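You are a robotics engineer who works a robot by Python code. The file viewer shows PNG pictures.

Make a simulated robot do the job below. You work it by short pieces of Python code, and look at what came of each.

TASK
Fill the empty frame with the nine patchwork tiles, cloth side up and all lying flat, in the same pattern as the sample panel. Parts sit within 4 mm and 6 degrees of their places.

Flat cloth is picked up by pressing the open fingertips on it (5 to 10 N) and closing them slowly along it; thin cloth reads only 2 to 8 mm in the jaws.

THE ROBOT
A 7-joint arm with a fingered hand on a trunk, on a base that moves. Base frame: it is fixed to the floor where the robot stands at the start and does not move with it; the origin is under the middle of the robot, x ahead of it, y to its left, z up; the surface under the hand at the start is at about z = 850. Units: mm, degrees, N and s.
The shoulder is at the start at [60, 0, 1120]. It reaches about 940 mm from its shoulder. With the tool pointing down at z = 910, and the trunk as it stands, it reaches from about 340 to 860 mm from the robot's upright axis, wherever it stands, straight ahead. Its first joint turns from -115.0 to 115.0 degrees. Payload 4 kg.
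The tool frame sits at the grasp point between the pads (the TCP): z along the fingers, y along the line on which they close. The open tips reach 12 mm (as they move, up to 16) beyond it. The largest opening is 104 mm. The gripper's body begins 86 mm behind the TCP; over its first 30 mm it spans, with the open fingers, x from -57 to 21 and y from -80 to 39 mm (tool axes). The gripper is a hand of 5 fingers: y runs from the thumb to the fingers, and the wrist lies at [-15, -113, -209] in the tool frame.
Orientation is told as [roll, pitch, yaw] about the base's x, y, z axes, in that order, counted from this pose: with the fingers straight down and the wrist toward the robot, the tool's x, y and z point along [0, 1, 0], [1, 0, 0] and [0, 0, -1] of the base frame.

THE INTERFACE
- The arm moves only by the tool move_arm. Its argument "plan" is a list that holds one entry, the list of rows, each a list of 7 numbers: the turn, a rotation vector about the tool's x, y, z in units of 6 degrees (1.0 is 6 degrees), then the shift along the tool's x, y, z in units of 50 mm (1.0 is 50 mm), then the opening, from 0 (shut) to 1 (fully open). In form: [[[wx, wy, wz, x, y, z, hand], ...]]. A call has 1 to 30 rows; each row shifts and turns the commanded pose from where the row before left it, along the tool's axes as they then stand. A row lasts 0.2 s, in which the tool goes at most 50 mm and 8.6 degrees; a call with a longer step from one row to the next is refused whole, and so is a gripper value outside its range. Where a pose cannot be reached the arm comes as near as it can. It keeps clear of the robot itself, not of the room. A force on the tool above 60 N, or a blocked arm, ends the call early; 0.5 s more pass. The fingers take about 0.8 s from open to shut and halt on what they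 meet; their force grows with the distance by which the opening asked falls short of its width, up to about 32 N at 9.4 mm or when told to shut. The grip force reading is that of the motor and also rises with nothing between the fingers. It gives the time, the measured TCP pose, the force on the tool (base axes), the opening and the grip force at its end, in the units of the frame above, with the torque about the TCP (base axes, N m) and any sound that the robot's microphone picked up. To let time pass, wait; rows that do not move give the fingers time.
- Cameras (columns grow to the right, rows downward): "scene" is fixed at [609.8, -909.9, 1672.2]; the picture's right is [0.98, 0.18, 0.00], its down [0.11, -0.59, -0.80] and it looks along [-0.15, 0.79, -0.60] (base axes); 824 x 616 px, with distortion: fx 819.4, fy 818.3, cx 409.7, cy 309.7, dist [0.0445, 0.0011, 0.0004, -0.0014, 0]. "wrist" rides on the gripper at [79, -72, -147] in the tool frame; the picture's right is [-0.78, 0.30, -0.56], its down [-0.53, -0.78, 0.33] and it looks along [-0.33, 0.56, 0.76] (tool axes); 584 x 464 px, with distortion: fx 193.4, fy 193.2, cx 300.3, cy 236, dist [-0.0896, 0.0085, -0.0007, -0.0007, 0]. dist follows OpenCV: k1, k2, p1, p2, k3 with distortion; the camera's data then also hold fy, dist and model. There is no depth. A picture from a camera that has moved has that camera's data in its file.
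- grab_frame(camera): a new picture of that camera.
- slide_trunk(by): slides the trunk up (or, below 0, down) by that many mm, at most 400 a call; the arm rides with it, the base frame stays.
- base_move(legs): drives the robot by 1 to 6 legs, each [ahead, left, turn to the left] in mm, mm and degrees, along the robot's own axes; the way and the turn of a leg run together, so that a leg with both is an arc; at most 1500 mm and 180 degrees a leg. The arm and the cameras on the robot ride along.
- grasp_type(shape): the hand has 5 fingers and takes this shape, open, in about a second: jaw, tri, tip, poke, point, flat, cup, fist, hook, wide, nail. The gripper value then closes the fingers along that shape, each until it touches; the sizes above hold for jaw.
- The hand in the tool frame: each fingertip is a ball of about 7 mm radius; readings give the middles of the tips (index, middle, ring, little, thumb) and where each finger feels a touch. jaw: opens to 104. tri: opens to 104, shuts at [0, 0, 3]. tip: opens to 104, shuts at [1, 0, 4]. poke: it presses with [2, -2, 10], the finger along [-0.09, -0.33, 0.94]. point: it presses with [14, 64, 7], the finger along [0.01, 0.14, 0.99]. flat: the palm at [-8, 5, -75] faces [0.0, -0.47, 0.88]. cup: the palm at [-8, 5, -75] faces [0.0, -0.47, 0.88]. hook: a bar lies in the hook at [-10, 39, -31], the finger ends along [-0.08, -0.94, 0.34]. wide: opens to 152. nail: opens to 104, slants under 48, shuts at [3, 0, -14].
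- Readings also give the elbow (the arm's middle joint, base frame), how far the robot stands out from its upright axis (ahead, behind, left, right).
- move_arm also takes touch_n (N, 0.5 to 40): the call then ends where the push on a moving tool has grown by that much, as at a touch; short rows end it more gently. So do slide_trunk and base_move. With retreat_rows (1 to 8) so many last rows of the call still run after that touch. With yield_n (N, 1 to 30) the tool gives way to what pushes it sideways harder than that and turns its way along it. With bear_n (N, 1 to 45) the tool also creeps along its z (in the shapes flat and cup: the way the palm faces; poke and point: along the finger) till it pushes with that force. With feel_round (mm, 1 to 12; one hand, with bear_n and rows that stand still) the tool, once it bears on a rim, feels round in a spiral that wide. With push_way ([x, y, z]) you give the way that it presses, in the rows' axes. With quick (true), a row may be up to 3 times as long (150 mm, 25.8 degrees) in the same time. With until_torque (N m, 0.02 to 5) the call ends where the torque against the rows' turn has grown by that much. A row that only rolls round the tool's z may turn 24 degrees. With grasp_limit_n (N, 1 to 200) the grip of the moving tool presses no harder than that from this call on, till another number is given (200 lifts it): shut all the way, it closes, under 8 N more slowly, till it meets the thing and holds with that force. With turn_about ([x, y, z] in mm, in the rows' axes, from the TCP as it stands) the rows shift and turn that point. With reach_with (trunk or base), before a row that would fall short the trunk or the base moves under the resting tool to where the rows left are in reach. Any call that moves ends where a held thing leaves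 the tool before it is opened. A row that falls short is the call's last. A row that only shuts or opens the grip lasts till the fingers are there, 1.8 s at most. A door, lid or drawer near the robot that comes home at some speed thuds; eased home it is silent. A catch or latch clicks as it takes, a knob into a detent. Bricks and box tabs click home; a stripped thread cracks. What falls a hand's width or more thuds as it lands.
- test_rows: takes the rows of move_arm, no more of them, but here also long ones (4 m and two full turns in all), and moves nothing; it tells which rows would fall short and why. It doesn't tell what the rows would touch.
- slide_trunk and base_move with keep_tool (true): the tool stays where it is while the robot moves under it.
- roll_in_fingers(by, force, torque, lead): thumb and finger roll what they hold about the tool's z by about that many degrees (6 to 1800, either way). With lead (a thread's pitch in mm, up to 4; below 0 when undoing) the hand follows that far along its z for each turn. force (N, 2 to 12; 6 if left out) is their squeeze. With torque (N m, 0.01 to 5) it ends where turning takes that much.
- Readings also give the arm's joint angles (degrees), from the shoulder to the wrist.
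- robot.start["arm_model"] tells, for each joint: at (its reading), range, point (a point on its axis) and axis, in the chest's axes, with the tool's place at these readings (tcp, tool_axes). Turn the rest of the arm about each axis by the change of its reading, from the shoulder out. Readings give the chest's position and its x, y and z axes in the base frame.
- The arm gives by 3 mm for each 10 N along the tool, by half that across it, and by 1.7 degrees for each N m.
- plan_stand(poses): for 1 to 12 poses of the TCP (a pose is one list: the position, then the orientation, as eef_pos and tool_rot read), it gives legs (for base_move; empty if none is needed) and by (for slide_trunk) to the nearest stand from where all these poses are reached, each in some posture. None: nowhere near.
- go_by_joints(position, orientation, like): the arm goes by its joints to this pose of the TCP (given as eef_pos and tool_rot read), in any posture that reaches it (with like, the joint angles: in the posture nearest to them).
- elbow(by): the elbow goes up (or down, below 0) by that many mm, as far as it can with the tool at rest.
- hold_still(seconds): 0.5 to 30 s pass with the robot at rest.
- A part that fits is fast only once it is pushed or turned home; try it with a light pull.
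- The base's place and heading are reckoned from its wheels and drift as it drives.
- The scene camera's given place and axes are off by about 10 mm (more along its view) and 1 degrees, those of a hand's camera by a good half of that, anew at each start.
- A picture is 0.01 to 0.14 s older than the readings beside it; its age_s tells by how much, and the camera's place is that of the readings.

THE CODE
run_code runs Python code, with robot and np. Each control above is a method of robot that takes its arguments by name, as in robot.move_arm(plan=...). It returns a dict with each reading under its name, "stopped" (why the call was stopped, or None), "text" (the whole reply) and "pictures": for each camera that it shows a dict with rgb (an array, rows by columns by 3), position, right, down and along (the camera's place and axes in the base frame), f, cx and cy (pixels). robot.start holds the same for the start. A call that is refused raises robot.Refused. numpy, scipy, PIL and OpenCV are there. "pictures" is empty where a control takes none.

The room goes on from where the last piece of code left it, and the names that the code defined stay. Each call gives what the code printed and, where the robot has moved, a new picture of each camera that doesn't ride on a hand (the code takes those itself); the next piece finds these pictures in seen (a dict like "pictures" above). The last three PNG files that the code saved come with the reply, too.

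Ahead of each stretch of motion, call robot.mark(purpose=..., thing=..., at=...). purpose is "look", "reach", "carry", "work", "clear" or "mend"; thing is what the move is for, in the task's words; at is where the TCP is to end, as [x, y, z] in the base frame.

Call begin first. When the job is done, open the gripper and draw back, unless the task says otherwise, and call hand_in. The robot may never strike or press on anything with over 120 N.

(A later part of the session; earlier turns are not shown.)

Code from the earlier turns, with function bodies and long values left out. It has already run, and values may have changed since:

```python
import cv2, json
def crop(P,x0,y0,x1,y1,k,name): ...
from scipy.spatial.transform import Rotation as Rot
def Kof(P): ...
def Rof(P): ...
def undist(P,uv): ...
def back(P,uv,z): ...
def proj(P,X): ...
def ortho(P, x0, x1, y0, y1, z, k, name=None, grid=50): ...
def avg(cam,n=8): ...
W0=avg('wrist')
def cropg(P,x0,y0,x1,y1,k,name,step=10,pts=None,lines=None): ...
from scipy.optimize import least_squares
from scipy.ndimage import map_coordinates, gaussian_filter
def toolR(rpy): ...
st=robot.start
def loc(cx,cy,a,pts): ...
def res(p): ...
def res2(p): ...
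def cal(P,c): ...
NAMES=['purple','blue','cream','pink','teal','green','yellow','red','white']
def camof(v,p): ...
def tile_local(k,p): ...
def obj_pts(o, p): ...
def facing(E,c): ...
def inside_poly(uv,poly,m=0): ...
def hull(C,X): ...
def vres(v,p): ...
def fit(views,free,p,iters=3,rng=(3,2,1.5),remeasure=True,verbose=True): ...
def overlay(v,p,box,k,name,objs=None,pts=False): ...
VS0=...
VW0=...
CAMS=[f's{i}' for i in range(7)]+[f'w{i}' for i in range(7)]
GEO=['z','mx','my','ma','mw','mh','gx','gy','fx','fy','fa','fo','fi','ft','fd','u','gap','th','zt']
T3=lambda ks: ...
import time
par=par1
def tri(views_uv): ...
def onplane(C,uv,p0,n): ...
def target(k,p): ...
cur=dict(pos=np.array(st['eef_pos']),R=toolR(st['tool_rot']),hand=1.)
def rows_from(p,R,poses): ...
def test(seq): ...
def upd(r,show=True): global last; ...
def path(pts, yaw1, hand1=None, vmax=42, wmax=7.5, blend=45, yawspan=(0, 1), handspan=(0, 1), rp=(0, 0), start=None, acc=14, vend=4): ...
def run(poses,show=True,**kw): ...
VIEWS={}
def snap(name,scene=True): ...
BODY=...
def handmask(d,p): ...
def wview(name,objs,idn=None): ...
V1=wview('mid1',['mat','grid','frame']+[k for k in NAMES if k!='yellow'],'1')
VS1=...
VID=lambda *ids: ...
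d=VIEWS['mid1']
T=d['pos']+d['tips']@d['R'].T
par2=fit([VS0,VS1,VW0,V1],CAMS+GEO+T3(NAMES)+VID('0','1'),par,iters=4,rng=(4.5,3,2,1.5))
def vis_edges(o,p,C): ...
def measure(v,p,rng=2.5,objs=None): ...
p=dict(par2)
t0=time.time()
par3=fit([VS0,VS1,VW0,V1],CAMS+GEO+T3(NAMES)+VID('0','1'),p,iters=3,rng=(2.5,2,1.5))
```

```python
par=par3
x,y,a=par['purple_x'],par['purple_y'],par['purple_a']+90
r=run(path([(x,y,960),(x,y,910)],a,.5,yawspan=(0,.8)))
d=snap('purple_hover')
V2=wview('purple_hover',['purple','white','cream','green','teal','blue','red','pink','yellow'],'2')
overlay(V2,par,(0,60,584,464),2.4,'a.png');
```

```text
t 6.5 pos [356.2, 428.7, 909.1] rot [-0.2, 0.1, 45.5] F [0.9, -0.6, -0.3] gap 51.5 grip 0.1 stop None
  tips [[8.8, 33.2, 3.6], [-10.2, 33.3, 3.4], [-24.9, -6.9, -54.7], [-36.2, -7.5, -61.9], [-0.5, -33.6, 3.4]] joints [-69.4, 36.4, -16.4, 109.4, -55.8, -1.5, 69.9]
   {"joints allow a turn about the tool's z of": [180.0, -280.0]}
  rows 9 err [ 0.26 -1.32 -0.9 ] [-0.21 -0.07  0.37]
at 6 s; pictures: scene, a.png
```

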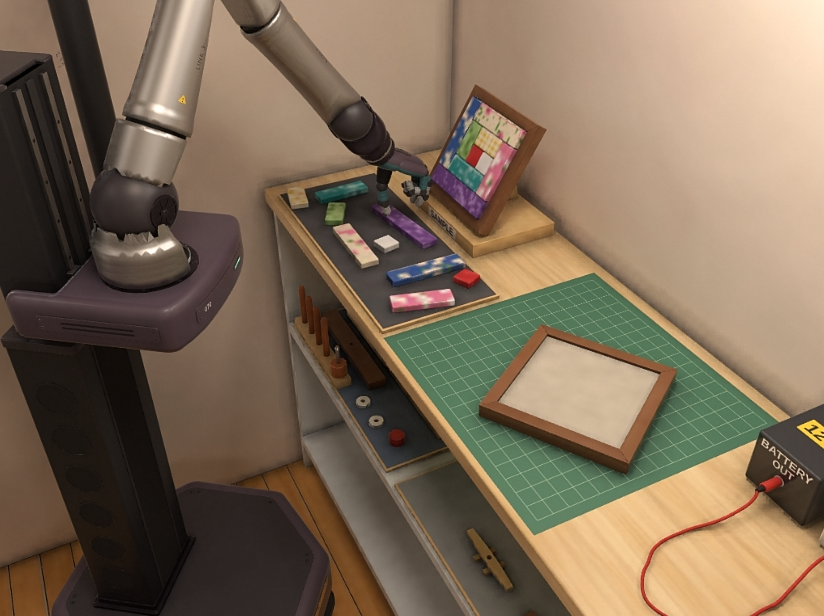

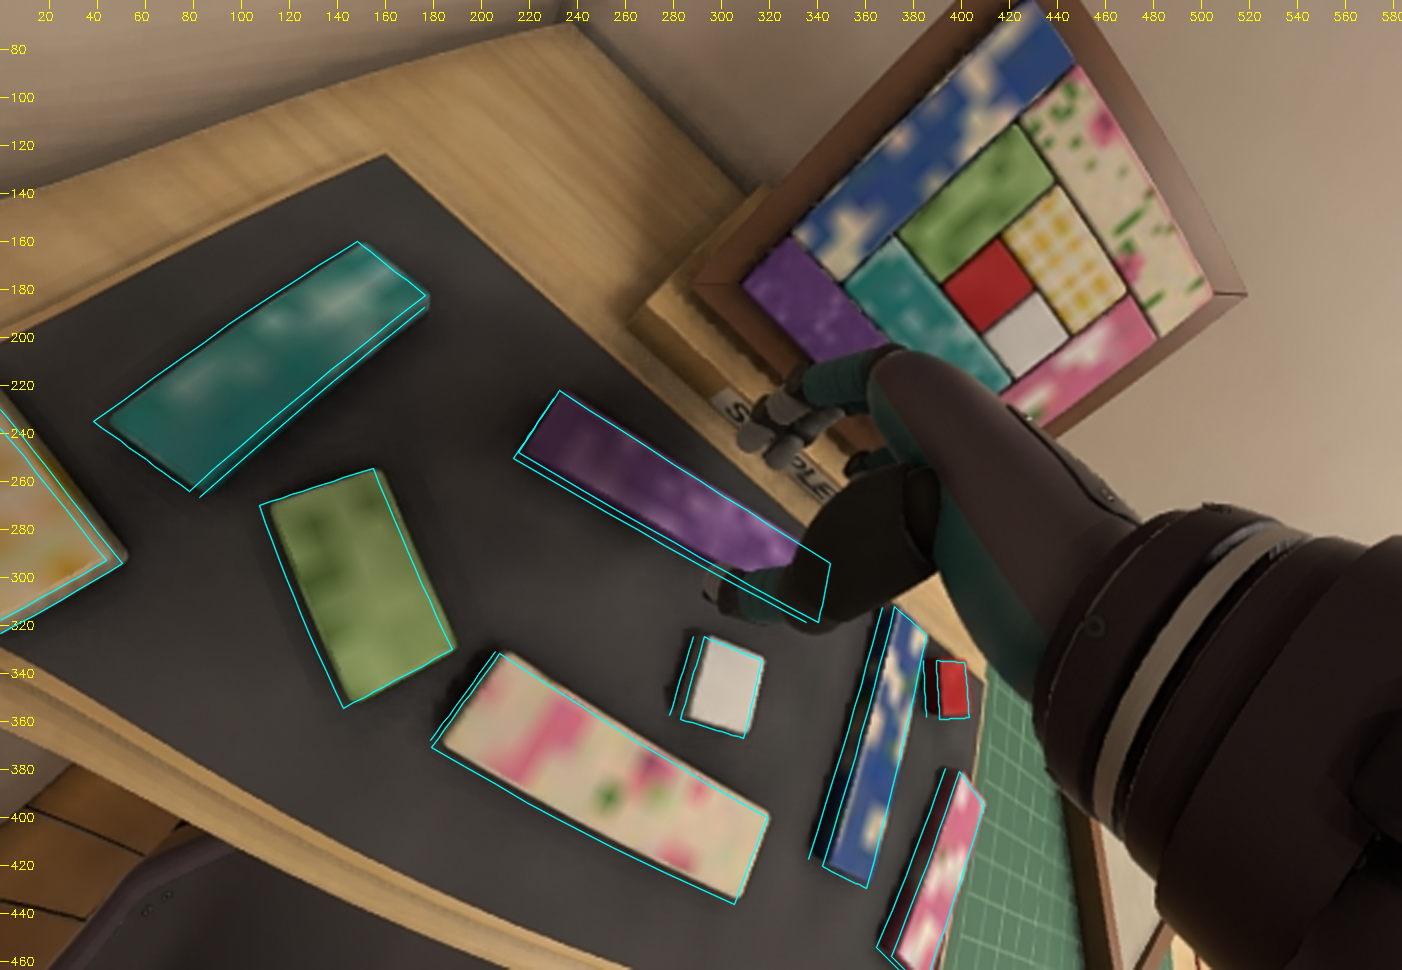

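```python
print(last['elbow'])
V2['objs']=V2['objs']+['mat','grid']
t0=time.time()
p=dict(par); p['th']=10.
G2=[g for g in GEO if g!='th']
par4=fit([VS0,VS1,VW0,V1,V2],CAMS+G2+T3(NAMES)+VID('0','1','2'),p,iters=1,rng=(5,),remeasure=False) if False else None
V2['meas']=measure(V2,p,5.)
p=fit([VS0,VS1,VW0,V1,V2],CAMS+G2+T3(NAMES)+VID('0','1','2'),p,iters=1,remeasure=False,verbose=False)
par4=fit([VS0,VS1,VW0,V1,V2],CAMS+G2+T3(NAMES)+VID('0','1','2'),p,iters=2,rng=(2,1.5)); print(time.time()-t0)
print([round(float(par4[k]),2) for k in VID('0','1','2')])
overlay(V2,par4,(0,140,420,464),3.4,'a.png');
```

```text
[133.8, 195.3, 1402.8]
s0=6.53(1.58), s1=4.06(0.87), s2=-22.18(3.99), s3=0.07(0.04), s4=0.14(0.07), s5=0.52(0.05), s6=0.36(0.26), w0=-8.73(0.37), w1=-0.27(0.44), w2=-22.09(0.78), w3=0.33(0.07), w4=-0.38(0.06), w5=0.07(0.07), w6=0.06(0.15), z=852.42(0.61), mx=686.65(0.68), my=42.58(0.53), ma=36.71(0.08), mw=209.74(0.38), mh=220.05(0.37), gx=25.95(0.05), gy=25.33(0.05), fx=700.97(0.69), fy=1.69(0.55), fa=-20.72(0.09), fo=109.78(0.20), fi=90.81(0.18), ft=875.57(0.59), fd=4.45(0.18), u=35.85(0.06), gap=1.00(0.06), zt=862.82(0.57), purple_x=357.36(0.54), purple_y=429.86(0.45), purple_a=-45.16(0.11), blue_x=426.52(0.46), blue_y=279.25(0.35), blue_a=-144.54(0.14), cream_x=282.99(0.46), cream_y=339.37(0.39), cream_a=-54.47(0.09), pink_x=435.08(0.43), pink_y=185.44(0.31), pink_a=21.17(0.20), teal_x=208.31(0.67), teal_y=535.32(0.63), teal_a=39.18(0.11), green_x=218.33(0.58), green_y=446.92(0.52), green_a=-81.26(0.14), yellow_x=123.33(0.70), yellow_y=496.53(0.64), yellow_a=116.30(0.24), red_x=501.61(0.49), red_y=264.32(0.40), red_a=60.85(0.91), white_x=339.63(0.47), white_y=353.11(0.38), white_a=47.91(0.44)
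rms [(1387, 0.15), (173, 0.4), (766, 0.18), (658, 0.23), (861, 0.23)]
62.578059673309326
[0.09, 0.11, -0.36, -0.07, -0.05, -0.09, 0.38, -0.46, 0.64, 0.08, 0.03, 0.04, -0.51, 0.35, -0.29, -0.0, 0.02, 0.05]
at 6 s; pictures: a.png
```

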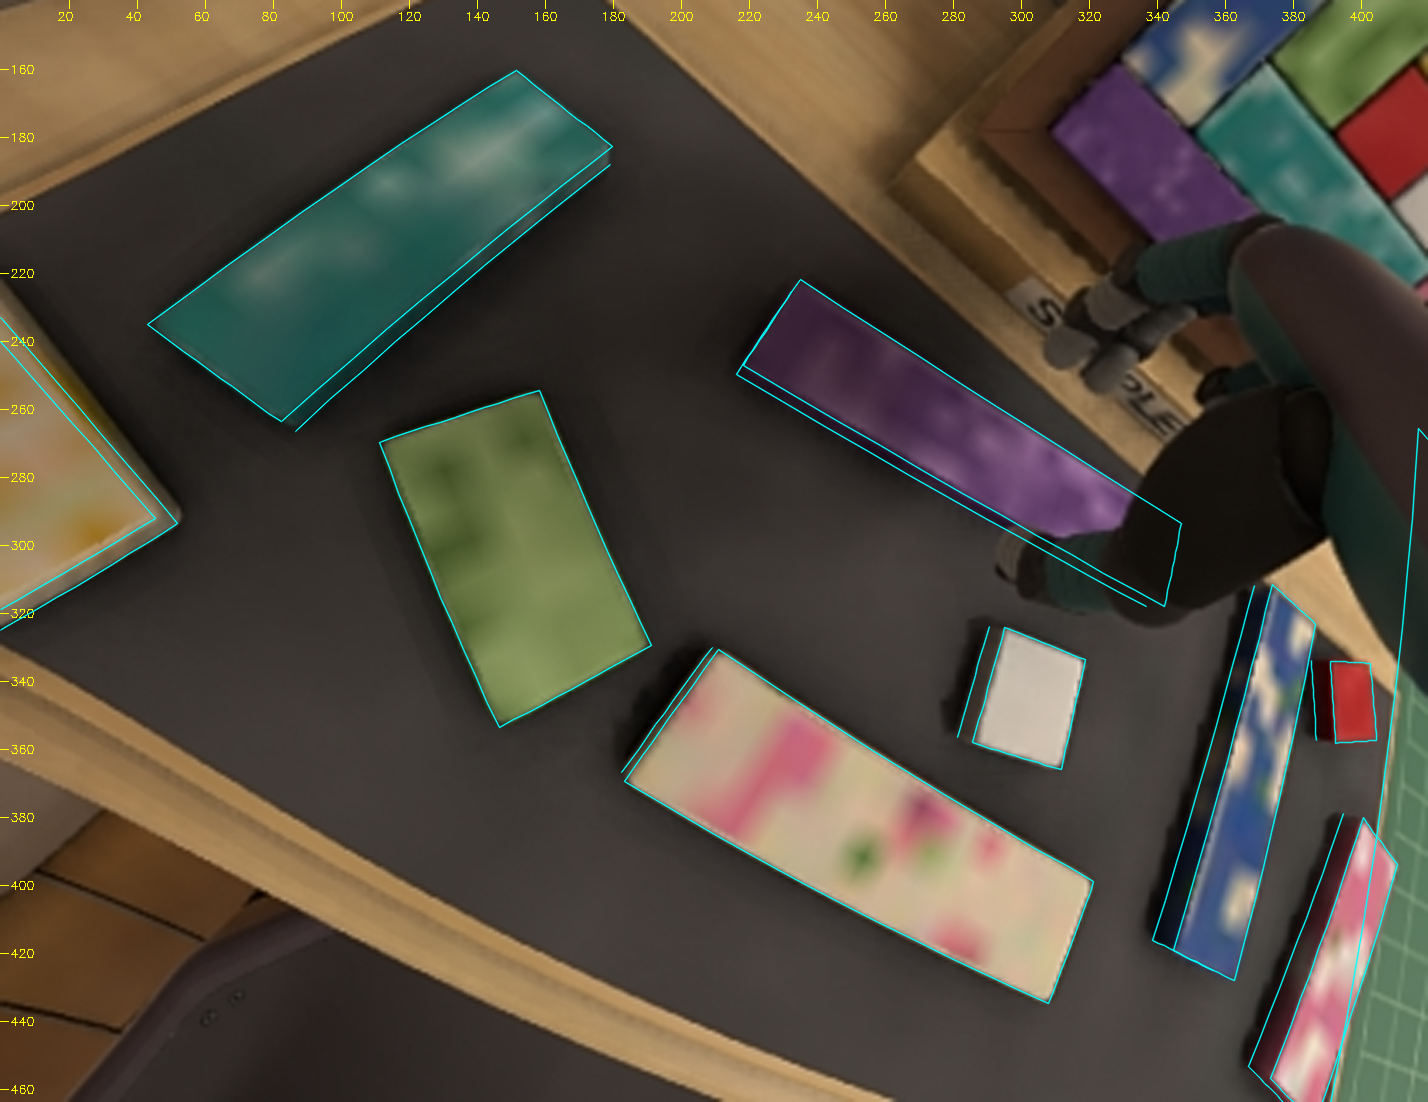

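```python
par=par4
def gpose(k,yaw):
    R=toolR([0,0,yaw]); c=np.array([par[k+'_x'],par[k+'_y'],0])-R@np.array([-.6,-.15,0]); return c,R
c,R=gpose('purple',par['purple_a']+90)
zs=[904,899,894,889,884,880,877.5,876.3,875.5,874.8,874.1,873.4,872.7,872.0,871.3]
poses=[(np.array([c[0],c[1],z]),R,float(np.interp(z,[884,909],[.44,.5]))) for z in zs]
r=run(poses,touch_n=1.5); print(r['text'])
```

```text
t 9.9 pos [358.5, 428.8, 872.2] rot [-0.2, -0.3, 45.0] F [0.6, 0.4, -0.2] gap 46.3 grip 0.0 stop None
  tips [[8.5, 28.8, 4.0], [-8.8, 30.1, 3.6], [-24.2, -7.3, -55.0], [-36.2, -7.5, -61.9], [0.5, -31.6, 3.0]] joints [-79.5, 45.2, -29.0, 108.7, -51.5, -10.6, 73.5]
   {"joints allow a turn about the tool's z of": [180.0, -350.0]}
  rows 15 err [ 1.46 -1.59  0.9 ] [ 0.07 -0.35  0.16]
time_s: 9.9
eef_pos: [358.5, 428.8, 872.2]
tool_rot: [-0.2, -0.3, 45.0]
wrist_force: [0.6, 0.4, -0.2]
moment: [-0.02, -0.02, 0.02]
finger_gap: 46.3
grip_force: 0.0
shape: tri
fingertips: [[8.5, 28.8, 4.0], [-8.8, 30.1, 3.6], [-24.2, -7.3, -55.0], [-36.2, -7.5, -61.9], [0.5, -31.6, 3.0]]
joint angles: [-79.5, 45.2, -29.0, 108.7, -51.5, -10.6, 73.5]
elbow: [106.2, 244.8, 1364.8]
joints allow a turn about the tool's z of: [180.0, -350.0]
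trunk travel left (down, up): [-700.0, 290.0]
robot x, y, heading: [-1.4, 1.2, -0.1]
stands out: [417.0, 276.0, 481.0, 276.0]
chest position: [0.1, 3.5, 1119.1]
chest axes: [[1.0, 0.0, -0.0007], [0.0, 1.0, -0.0022], [0.0007, 0.0022, 1.0]]
at 10 s; pictures: scene
```

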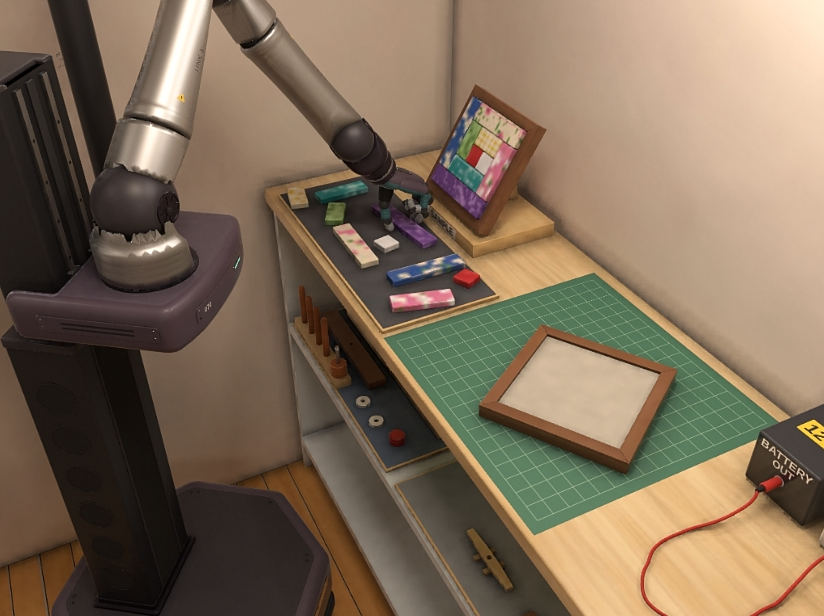

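```python
d=snap('purple_low')
V3=wview('purple_low',['purple','white','cream','green','teal','blue','red','yellow'],'3')
def fitview(v,p,extra=[],sig=(1.5,.4),rng=(4,2,1.5),verbose=True):
    p=dict(p); free=VID(v['id'])+extra
    for r_ in rng:
        v['meas']=measure(v,p,r_); x0=np.array([p.get(k,0.) for k in free])
        def f(x):
            q=dict(p); q.update(zip(free,x)); a=vres(v,q)
            return np.r_[np.sign(a)*np.sqrt(2*(np.sqrt(1+a*a)-1)),x[:3]/sig[0],x[3:6]/sig[1],(x-x0)[6:]*.05]
        o=least_squares(f,x0,max_nfev=15); p.update(zip(free,o.x))
    sd=np.sqrt(np.diag(np.linalg.inv(o.jac.T@o.jac)))
    # true tool pose that this picture implies
    C0=cal(v['P'],[p[f'w{i}'] for i in range(7)]); C1=camof(v,p); d=VIEWS[v['name']]
    dR=Rof(C1)@Rof(C0).T; tp=C1['position']+dR@(d['pos']-C0['position'])
    v['dpos']=tp-d['pos']; v['drot']=np.degrees(Rot.from_matrix(dR).as_rotvec())
    if verbose:
        print('seen minus read: pos',v['dpos'],'rot',v['drot'],'n',len(vres(v,p)),'rms',round(float(np.median(np.abs(vres(v,p)))*.74),2))
        if extra: print(', '.join(f'{k}={p[k]:.2f}({s:.2f})' for k,s in zip(free[6:],sd[6:])))
    return p
for v in (VW0,V1,V2):
    if v is VW0: VIEWS['start']=dict(w=W0,pos=np.array(st['eef_pos']),R=toolR(st['tool_rot'])); v['name']='start'
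    fitview(dict(v),par,rng=(1.5,))
p=fitview(V3,par)
overlay(V3,p,(120,180,400,400),5,'a.png'); cropg(d['w'],230,200,380,330,9,'b.png');cropg(d['s'],360,180,460,260,12,'c.png');
```

```text
seen minus read: pos [-0.23  0.19  0.44] rot [-0.08  0.17  0.06] n 768 rms 0.18
seen minus read: pos [ 1.09  0.29 -0.04] rot [ 0.07 -0.06 -0.  ] n 656 rms 0.23
seen minus read: pos [-0.64 -0.26 -0.1 ] rot [ 0.06 -0.05 -0.04] n 858 rms 0.22
seen minus read: pos [-1.34 -0.57 -0.86] rot [-0.07  0.04 -0.1 ] n 810 rms 0.26
at 10 s; pictures: a.png, b.png, c.png
```

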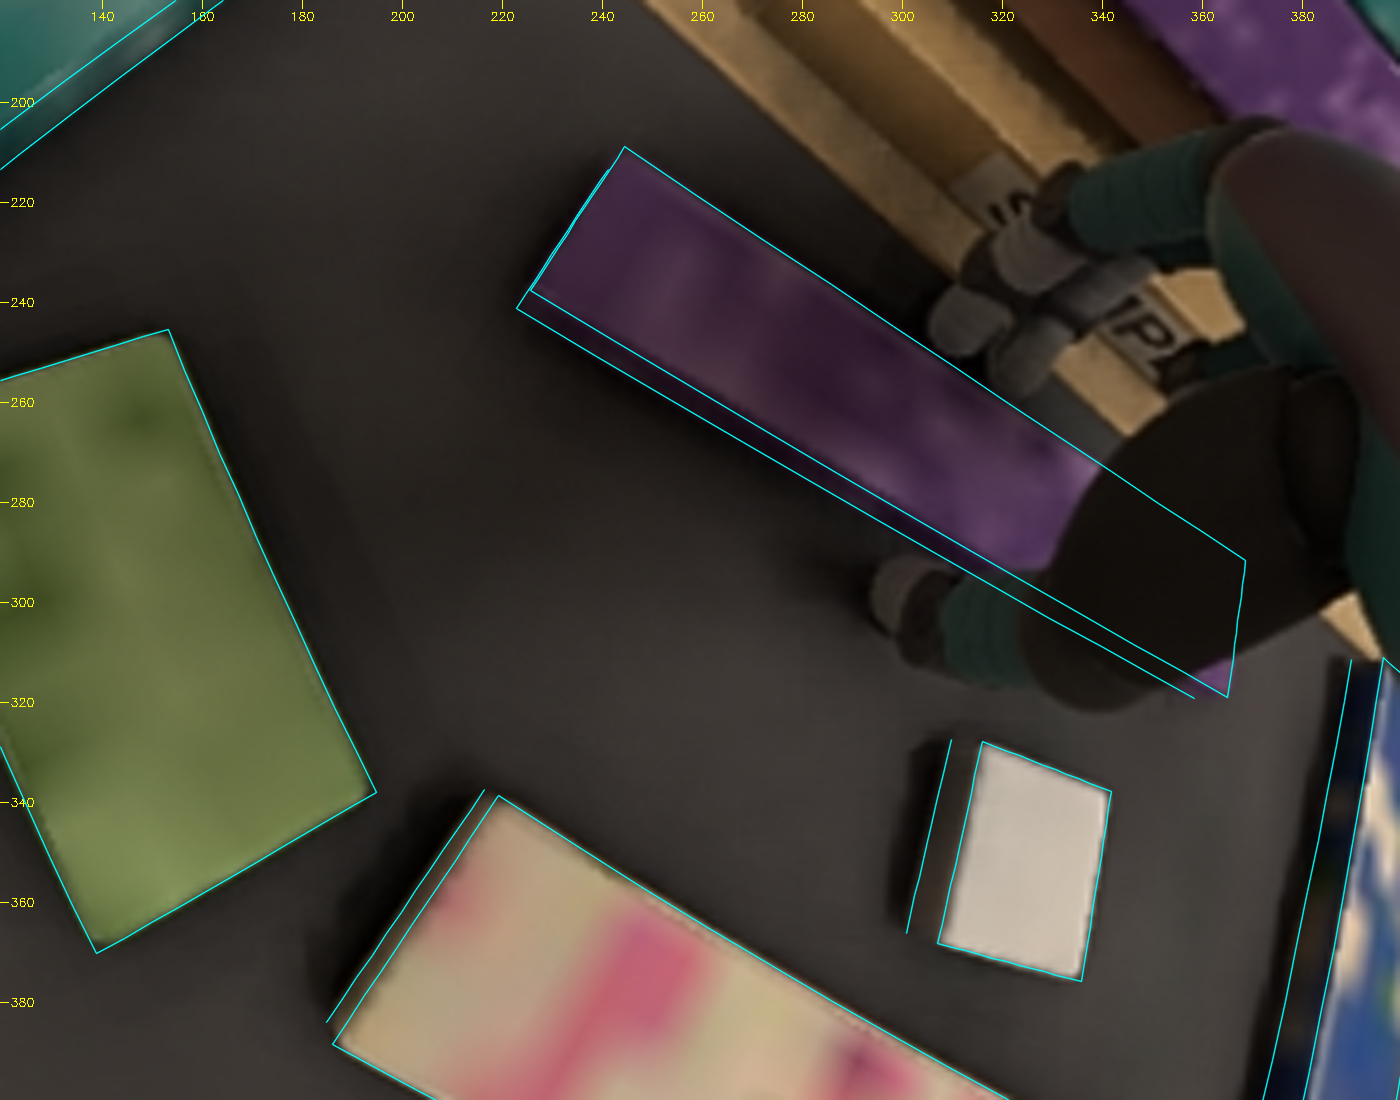

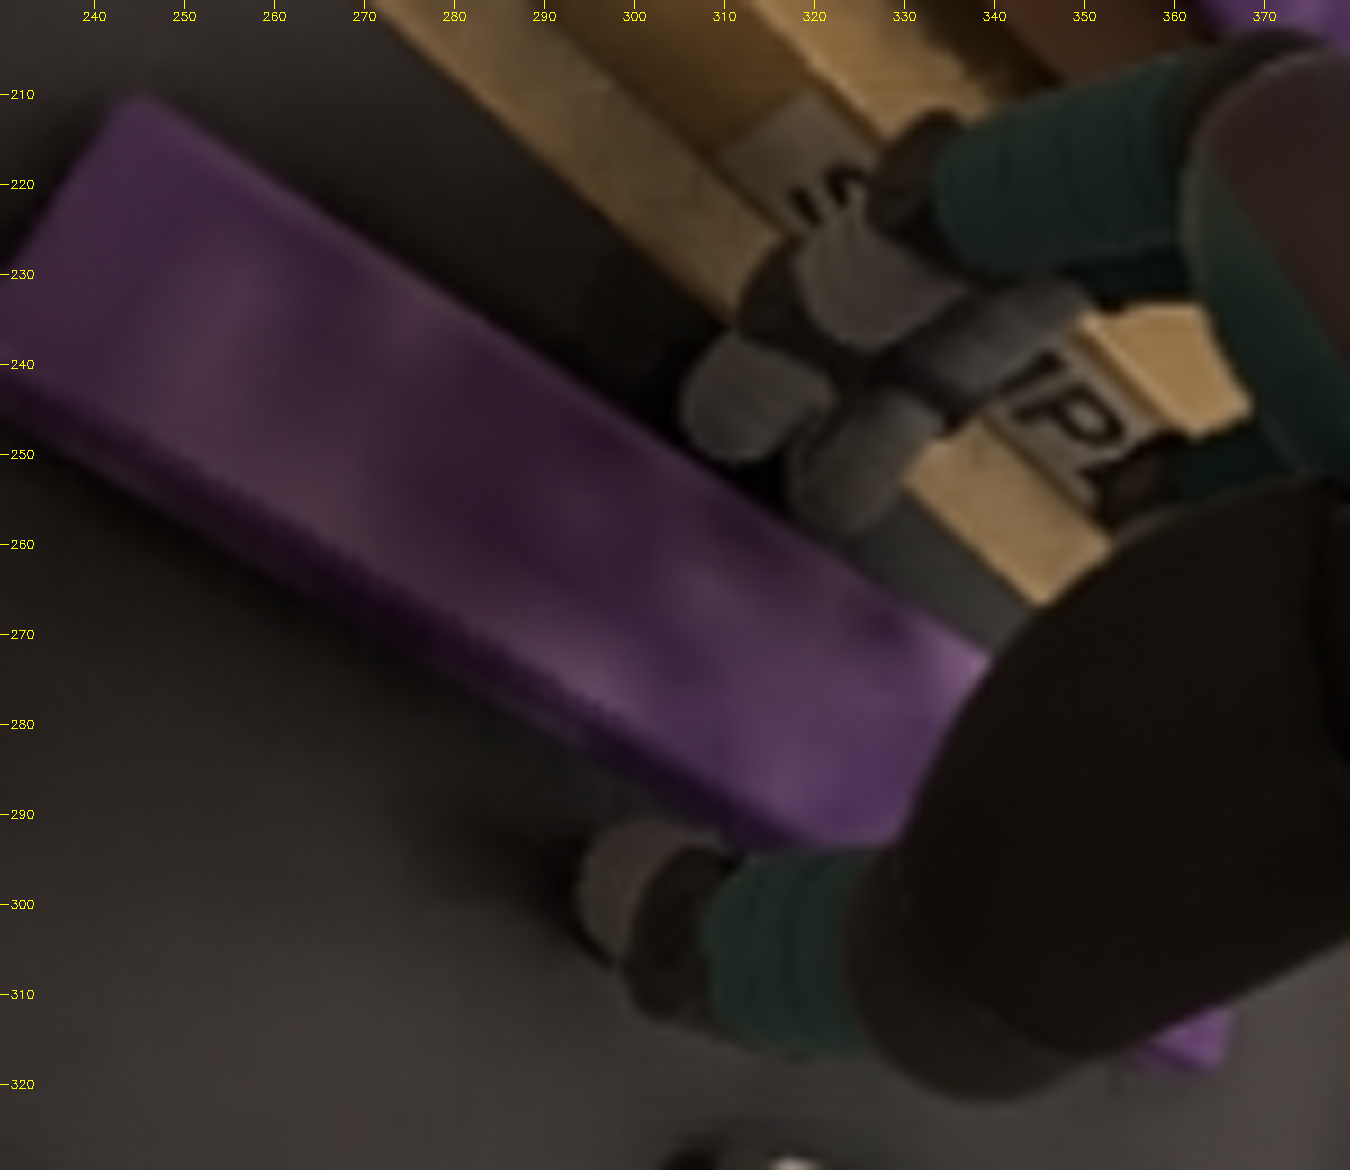

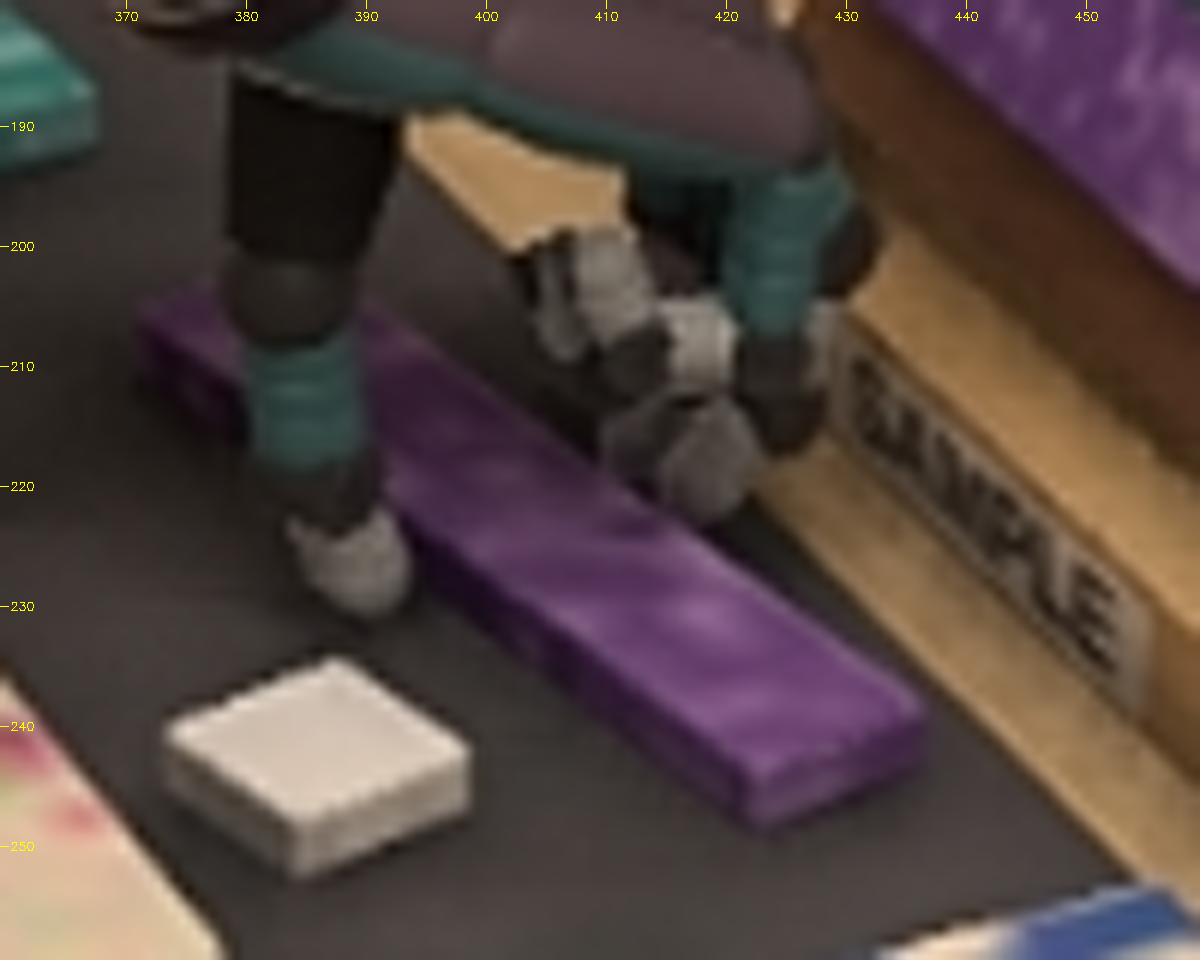

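```python
def rel(steps,hand=None,show=True,**kw):
    # steps: list of (dx,dy,dz,dyaw[,hand]) in base axes, each one row
    p=cur['pos'].copy(); R=cur['R'].copy(); poses=[]
    for s in steps:
        p=p+np.array(s[:3],float); R=Rot.from_euler('z',s[3],degrees=True).as_matrix()@R
        poses.append((p.copy(),R.copy(),s[4] if len(s)>4 else (cur['hand'] if hand is None else hand)))
    return run(poses,show=show,**kw)
r=rel([(0,.2,-.6,0)]*6,touch_n=1.5); print(r['text'])
```

```text
t 11.8 pos [357.1, 431.9, 869.6] rot [-0.2, -0.3, 45.0] F [0.3, 1.1, -0.9] gap 46.1 grip 0.1 stop stopped in row 6: the force on the tool changed by as much as was asked; the commanded pose now lies on the row's line, as far along as the tool got
  tips [[8.5, 28.8, 4.0], [-8.8, 30.1, 3.6], [-24.2, -7.3, -55.0], [-36.2, -7.5, -61.9], [0.5, -31.6, 3.0]] joints [-79.6, 45.5, -29.1, 108.5, -51.2, -10.6, 73.4]
   {"joints allow a turn about the tool's z of": [180.0, -350.0], 'stopped in row 6': "the force on the tool changed by as much as was asked; the commanded pose now lies on the row's line, as far along as the tool got"}
  rows 6 err [-1.4  1.9  1. ] [0. 0. 0.]
time_s: 11.8
eef_pos: [357.1, 431.9, 869.6]
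tool_rot: [-0.2, -0.3, 45.0]
wrist_force: [0.3, 1.1, -0.9]
moment: [0.02, -0.02, -0.01]
finger_gap: 46.1
grip_force: 0.1
shape: tri
fingertips: [[8.5, 28.8, 4.0], [-8.8, 30.1, 3.6], [-24.2, -7.3, -55.0], [-36.2, -7.5, -61.9], [0.5, -31.6, 3.0]]
joint angles: [-79.6, 45.5, -29.1, 108.5, -51.2, -10.6, 73.4]
elbow: [104.6, 244.9, 1362.1]
joints allow a turn about the tool's z of: [180.0, -350.0]
trunk travel left (down, up): [-700.0, 290.0]
robot x, y, heading: [-1.4, 1.2, -0.1]
stands out: [417.0, 276.0, 482.0, 276.0]
chest position: [0.0, 3.5, 1119.0]
chest axes: [[1.0, 0.0, -0.0007], [0.0, 1.0, -0.0022], [0.0007, 0.0022, 1.0]]
stopped in row 6: the force on the tool changed by as much as was asked; the commanded pose now lies on the row's line, as far along as the tool got
at 12 s; pictures: scene
```

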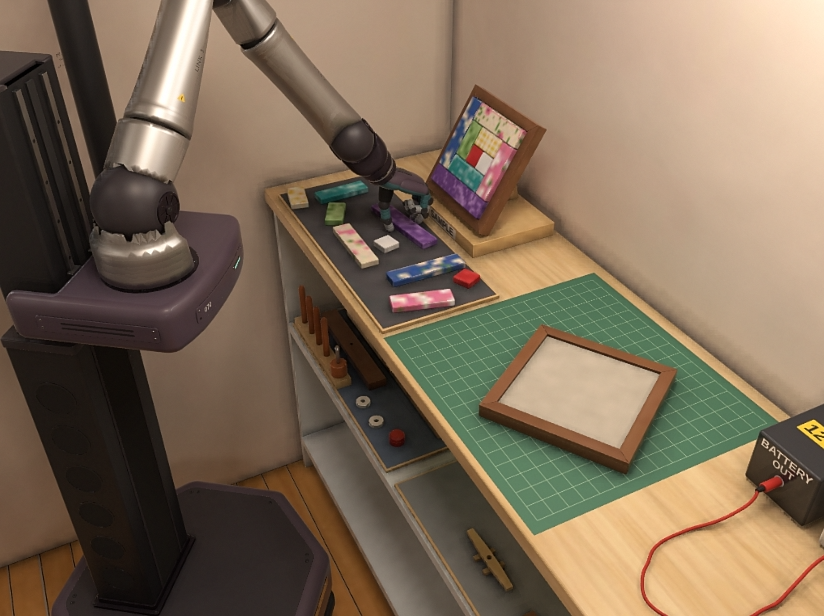

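```python
d=snap('purple_low2')
V4=wview('purple_low2',['purple','white','cream','green','teal','blue','red','yellow'],'4')
p=fitview(V4,p)
print('true poses',VIEWS['purple_low']['pos']+V3['dpos'],VIEWS['purple_low2']['pos']+V4['dpos'])
g=robot.grab_frame(camera='wrist'); print(g.keys())
T=d['pos']+d['tips']@d['R'].T
Tt=T+V4['dpos']
cropg(d['w'],270,215,350,325,11,'b.png',pts=proj(camof(V4,p),Tt));cropg(d['s'],365,195,445,260,15,'c.png',pts=proj(camof(VS0,p),Tt));
im=np.clip((d['w']['rgb']/255.)**.55*255,0,255).astype(np.uint8); cropg(im,170,300,400,440,6,'a.png');
```

```text
seen minus read: pos [ 0.14 -0.11 -0.42] rot [-0.04  0.01 -0.  ] n 813 rms 0.26
true poses [357.16 428.23 871.34] [357.24 431.79 869.18]
dict_keys(['stopped', 'text', 'taken', 'pictures'])
at 12 s; pictures: b.png, c.png, a.png
```

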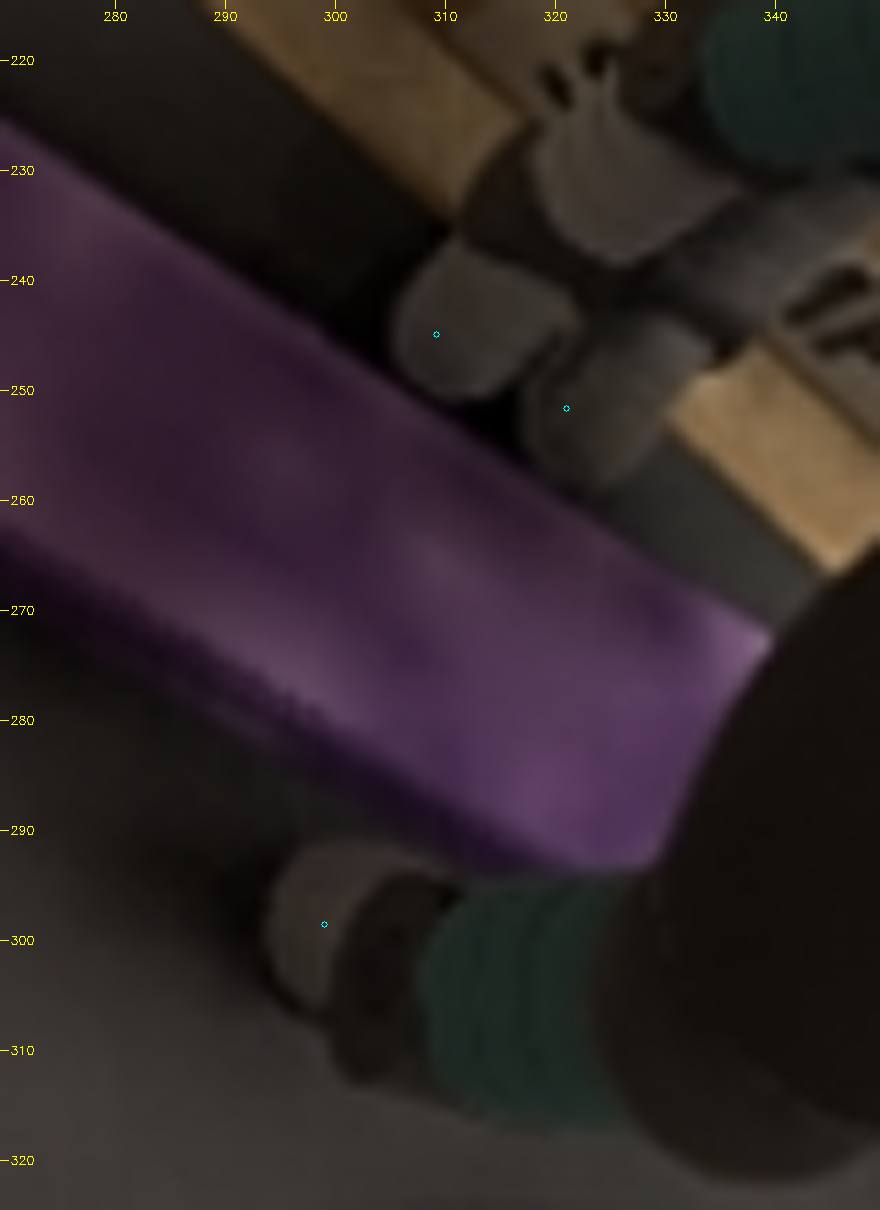

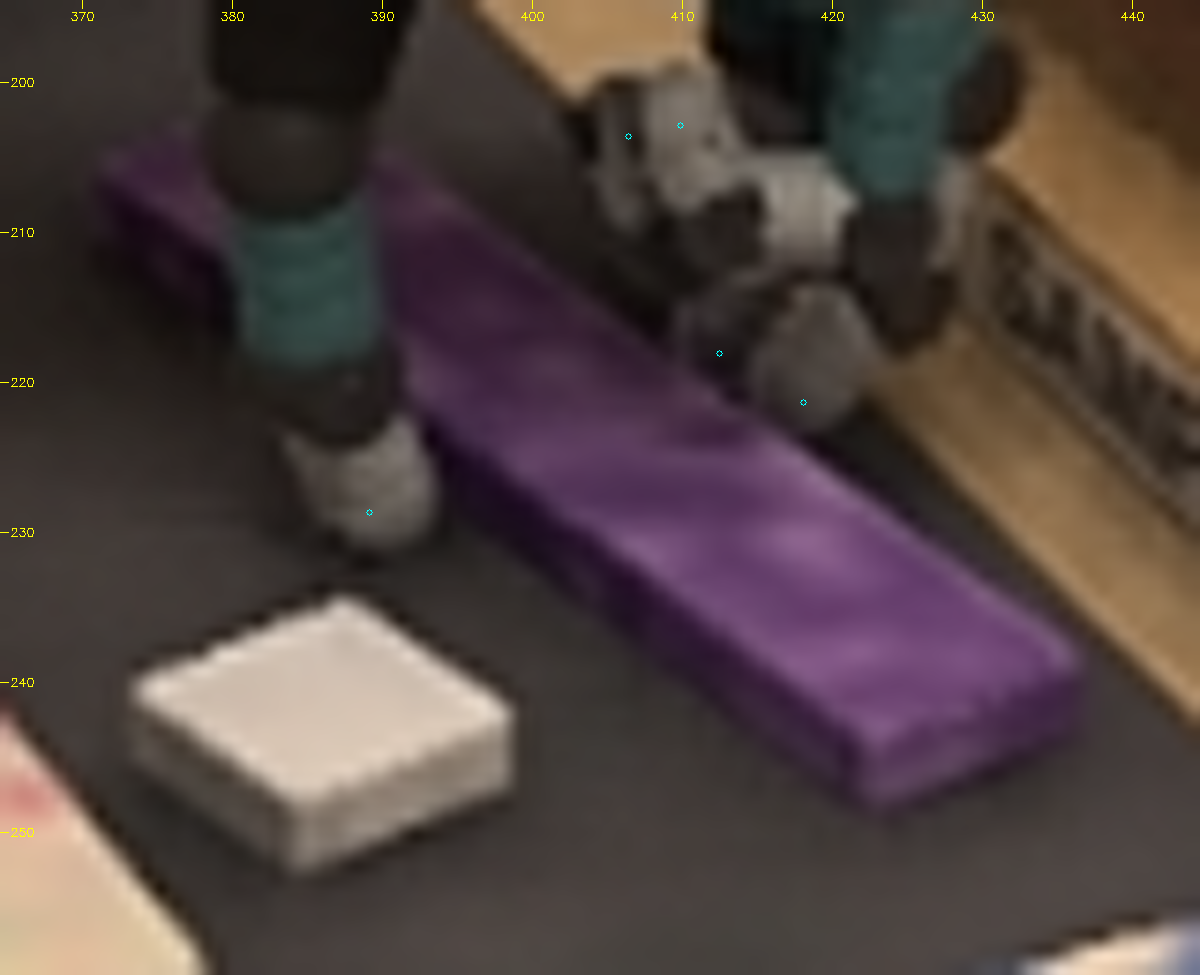

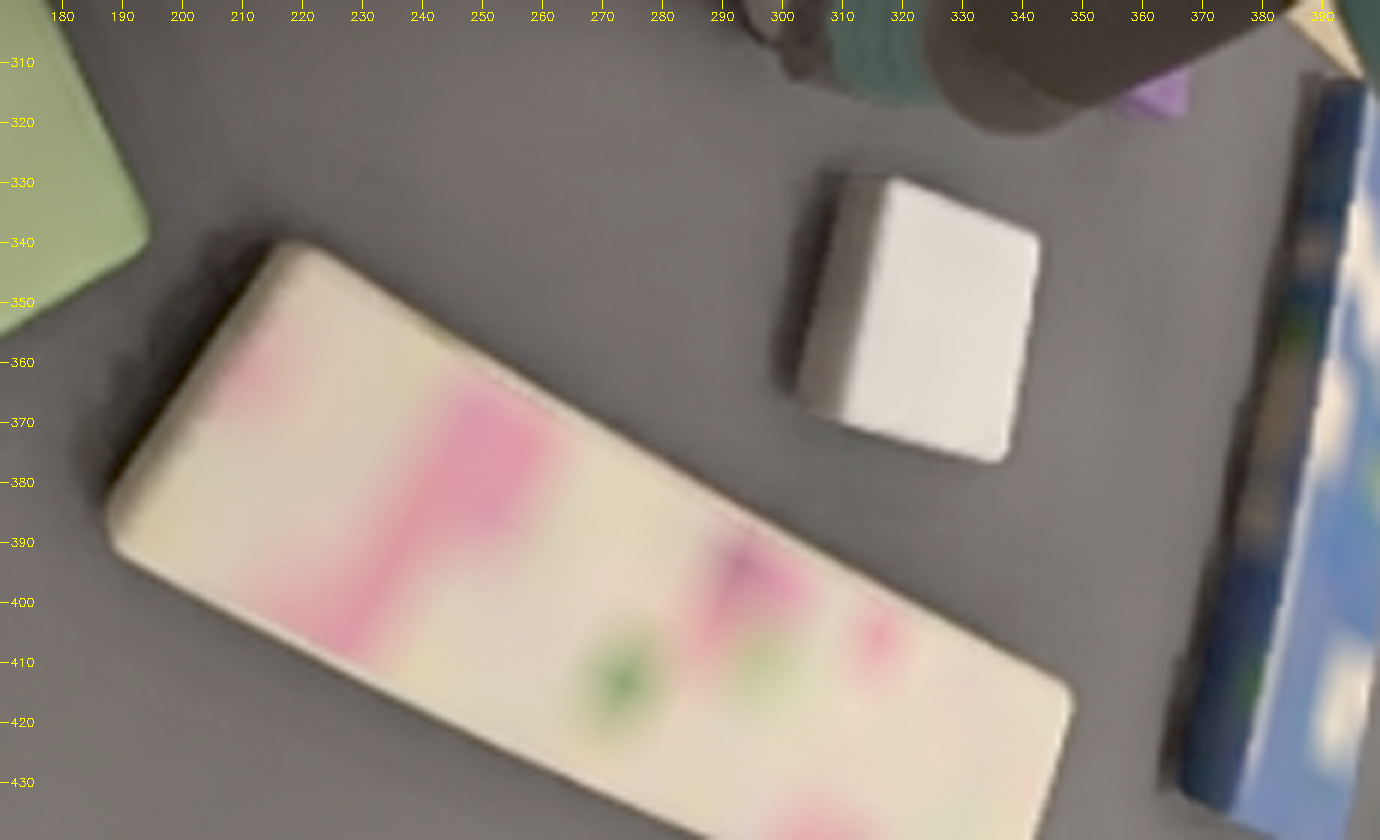

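```python
for n,d in VIEWS.items():
    print(n,(np.array(d['w']['position'])-d['pos'])@d['R'], np.degrees(Rot.from_matrix(d['R'].T@Rof(d['w'])).as_rotvec()), d['w']['position'])
for i in range(3): print(robot.grab_frame(camera='wrist')['pictures']['wrist']['position'])
r=robot.test_rows(plan=[[[0,0,0,0,0,0,.44]]]); print(r['text'])
```

```text
mid1 [  78.66  -73.86 -146.63] [-38.44  38.43 143.43] [ 302.5  288.9 1176.7]
purple_hover [  78.96  -73.04 -148.05] [-38.65  38.32 143.67] [ 248.5  432.5 1057. ]
purple_low [  79.67  -71.35 -148.05] [-38.41  38.45 143.69] [ 250.8  434.5 1019.6]
start [  78.44  -71.75 -146.26] [-38.43  38.4  143.77] [ 407.9   87.  1279.3]
purple_low2 [  78.32  -73.12 -148.66] [-38.47  38.38 143.76] [ 249.1  435.4 1017.6]
[ 249.1  435.4 1017.6]
[ 249.1  435.4 1017.6]
[ 249.1  435.4 1017.6]
every row is in reach
fingertips at the last pose, as now bent (base frame): [[372.0, 459.0, 866.0], [385.0, 446.0, 867.0], [369.0, 410.0, 924.0], [377.0, 400.0, 931.0], [335.0, 410.0, 866.0]]
at 12 s; pictures: scene
```

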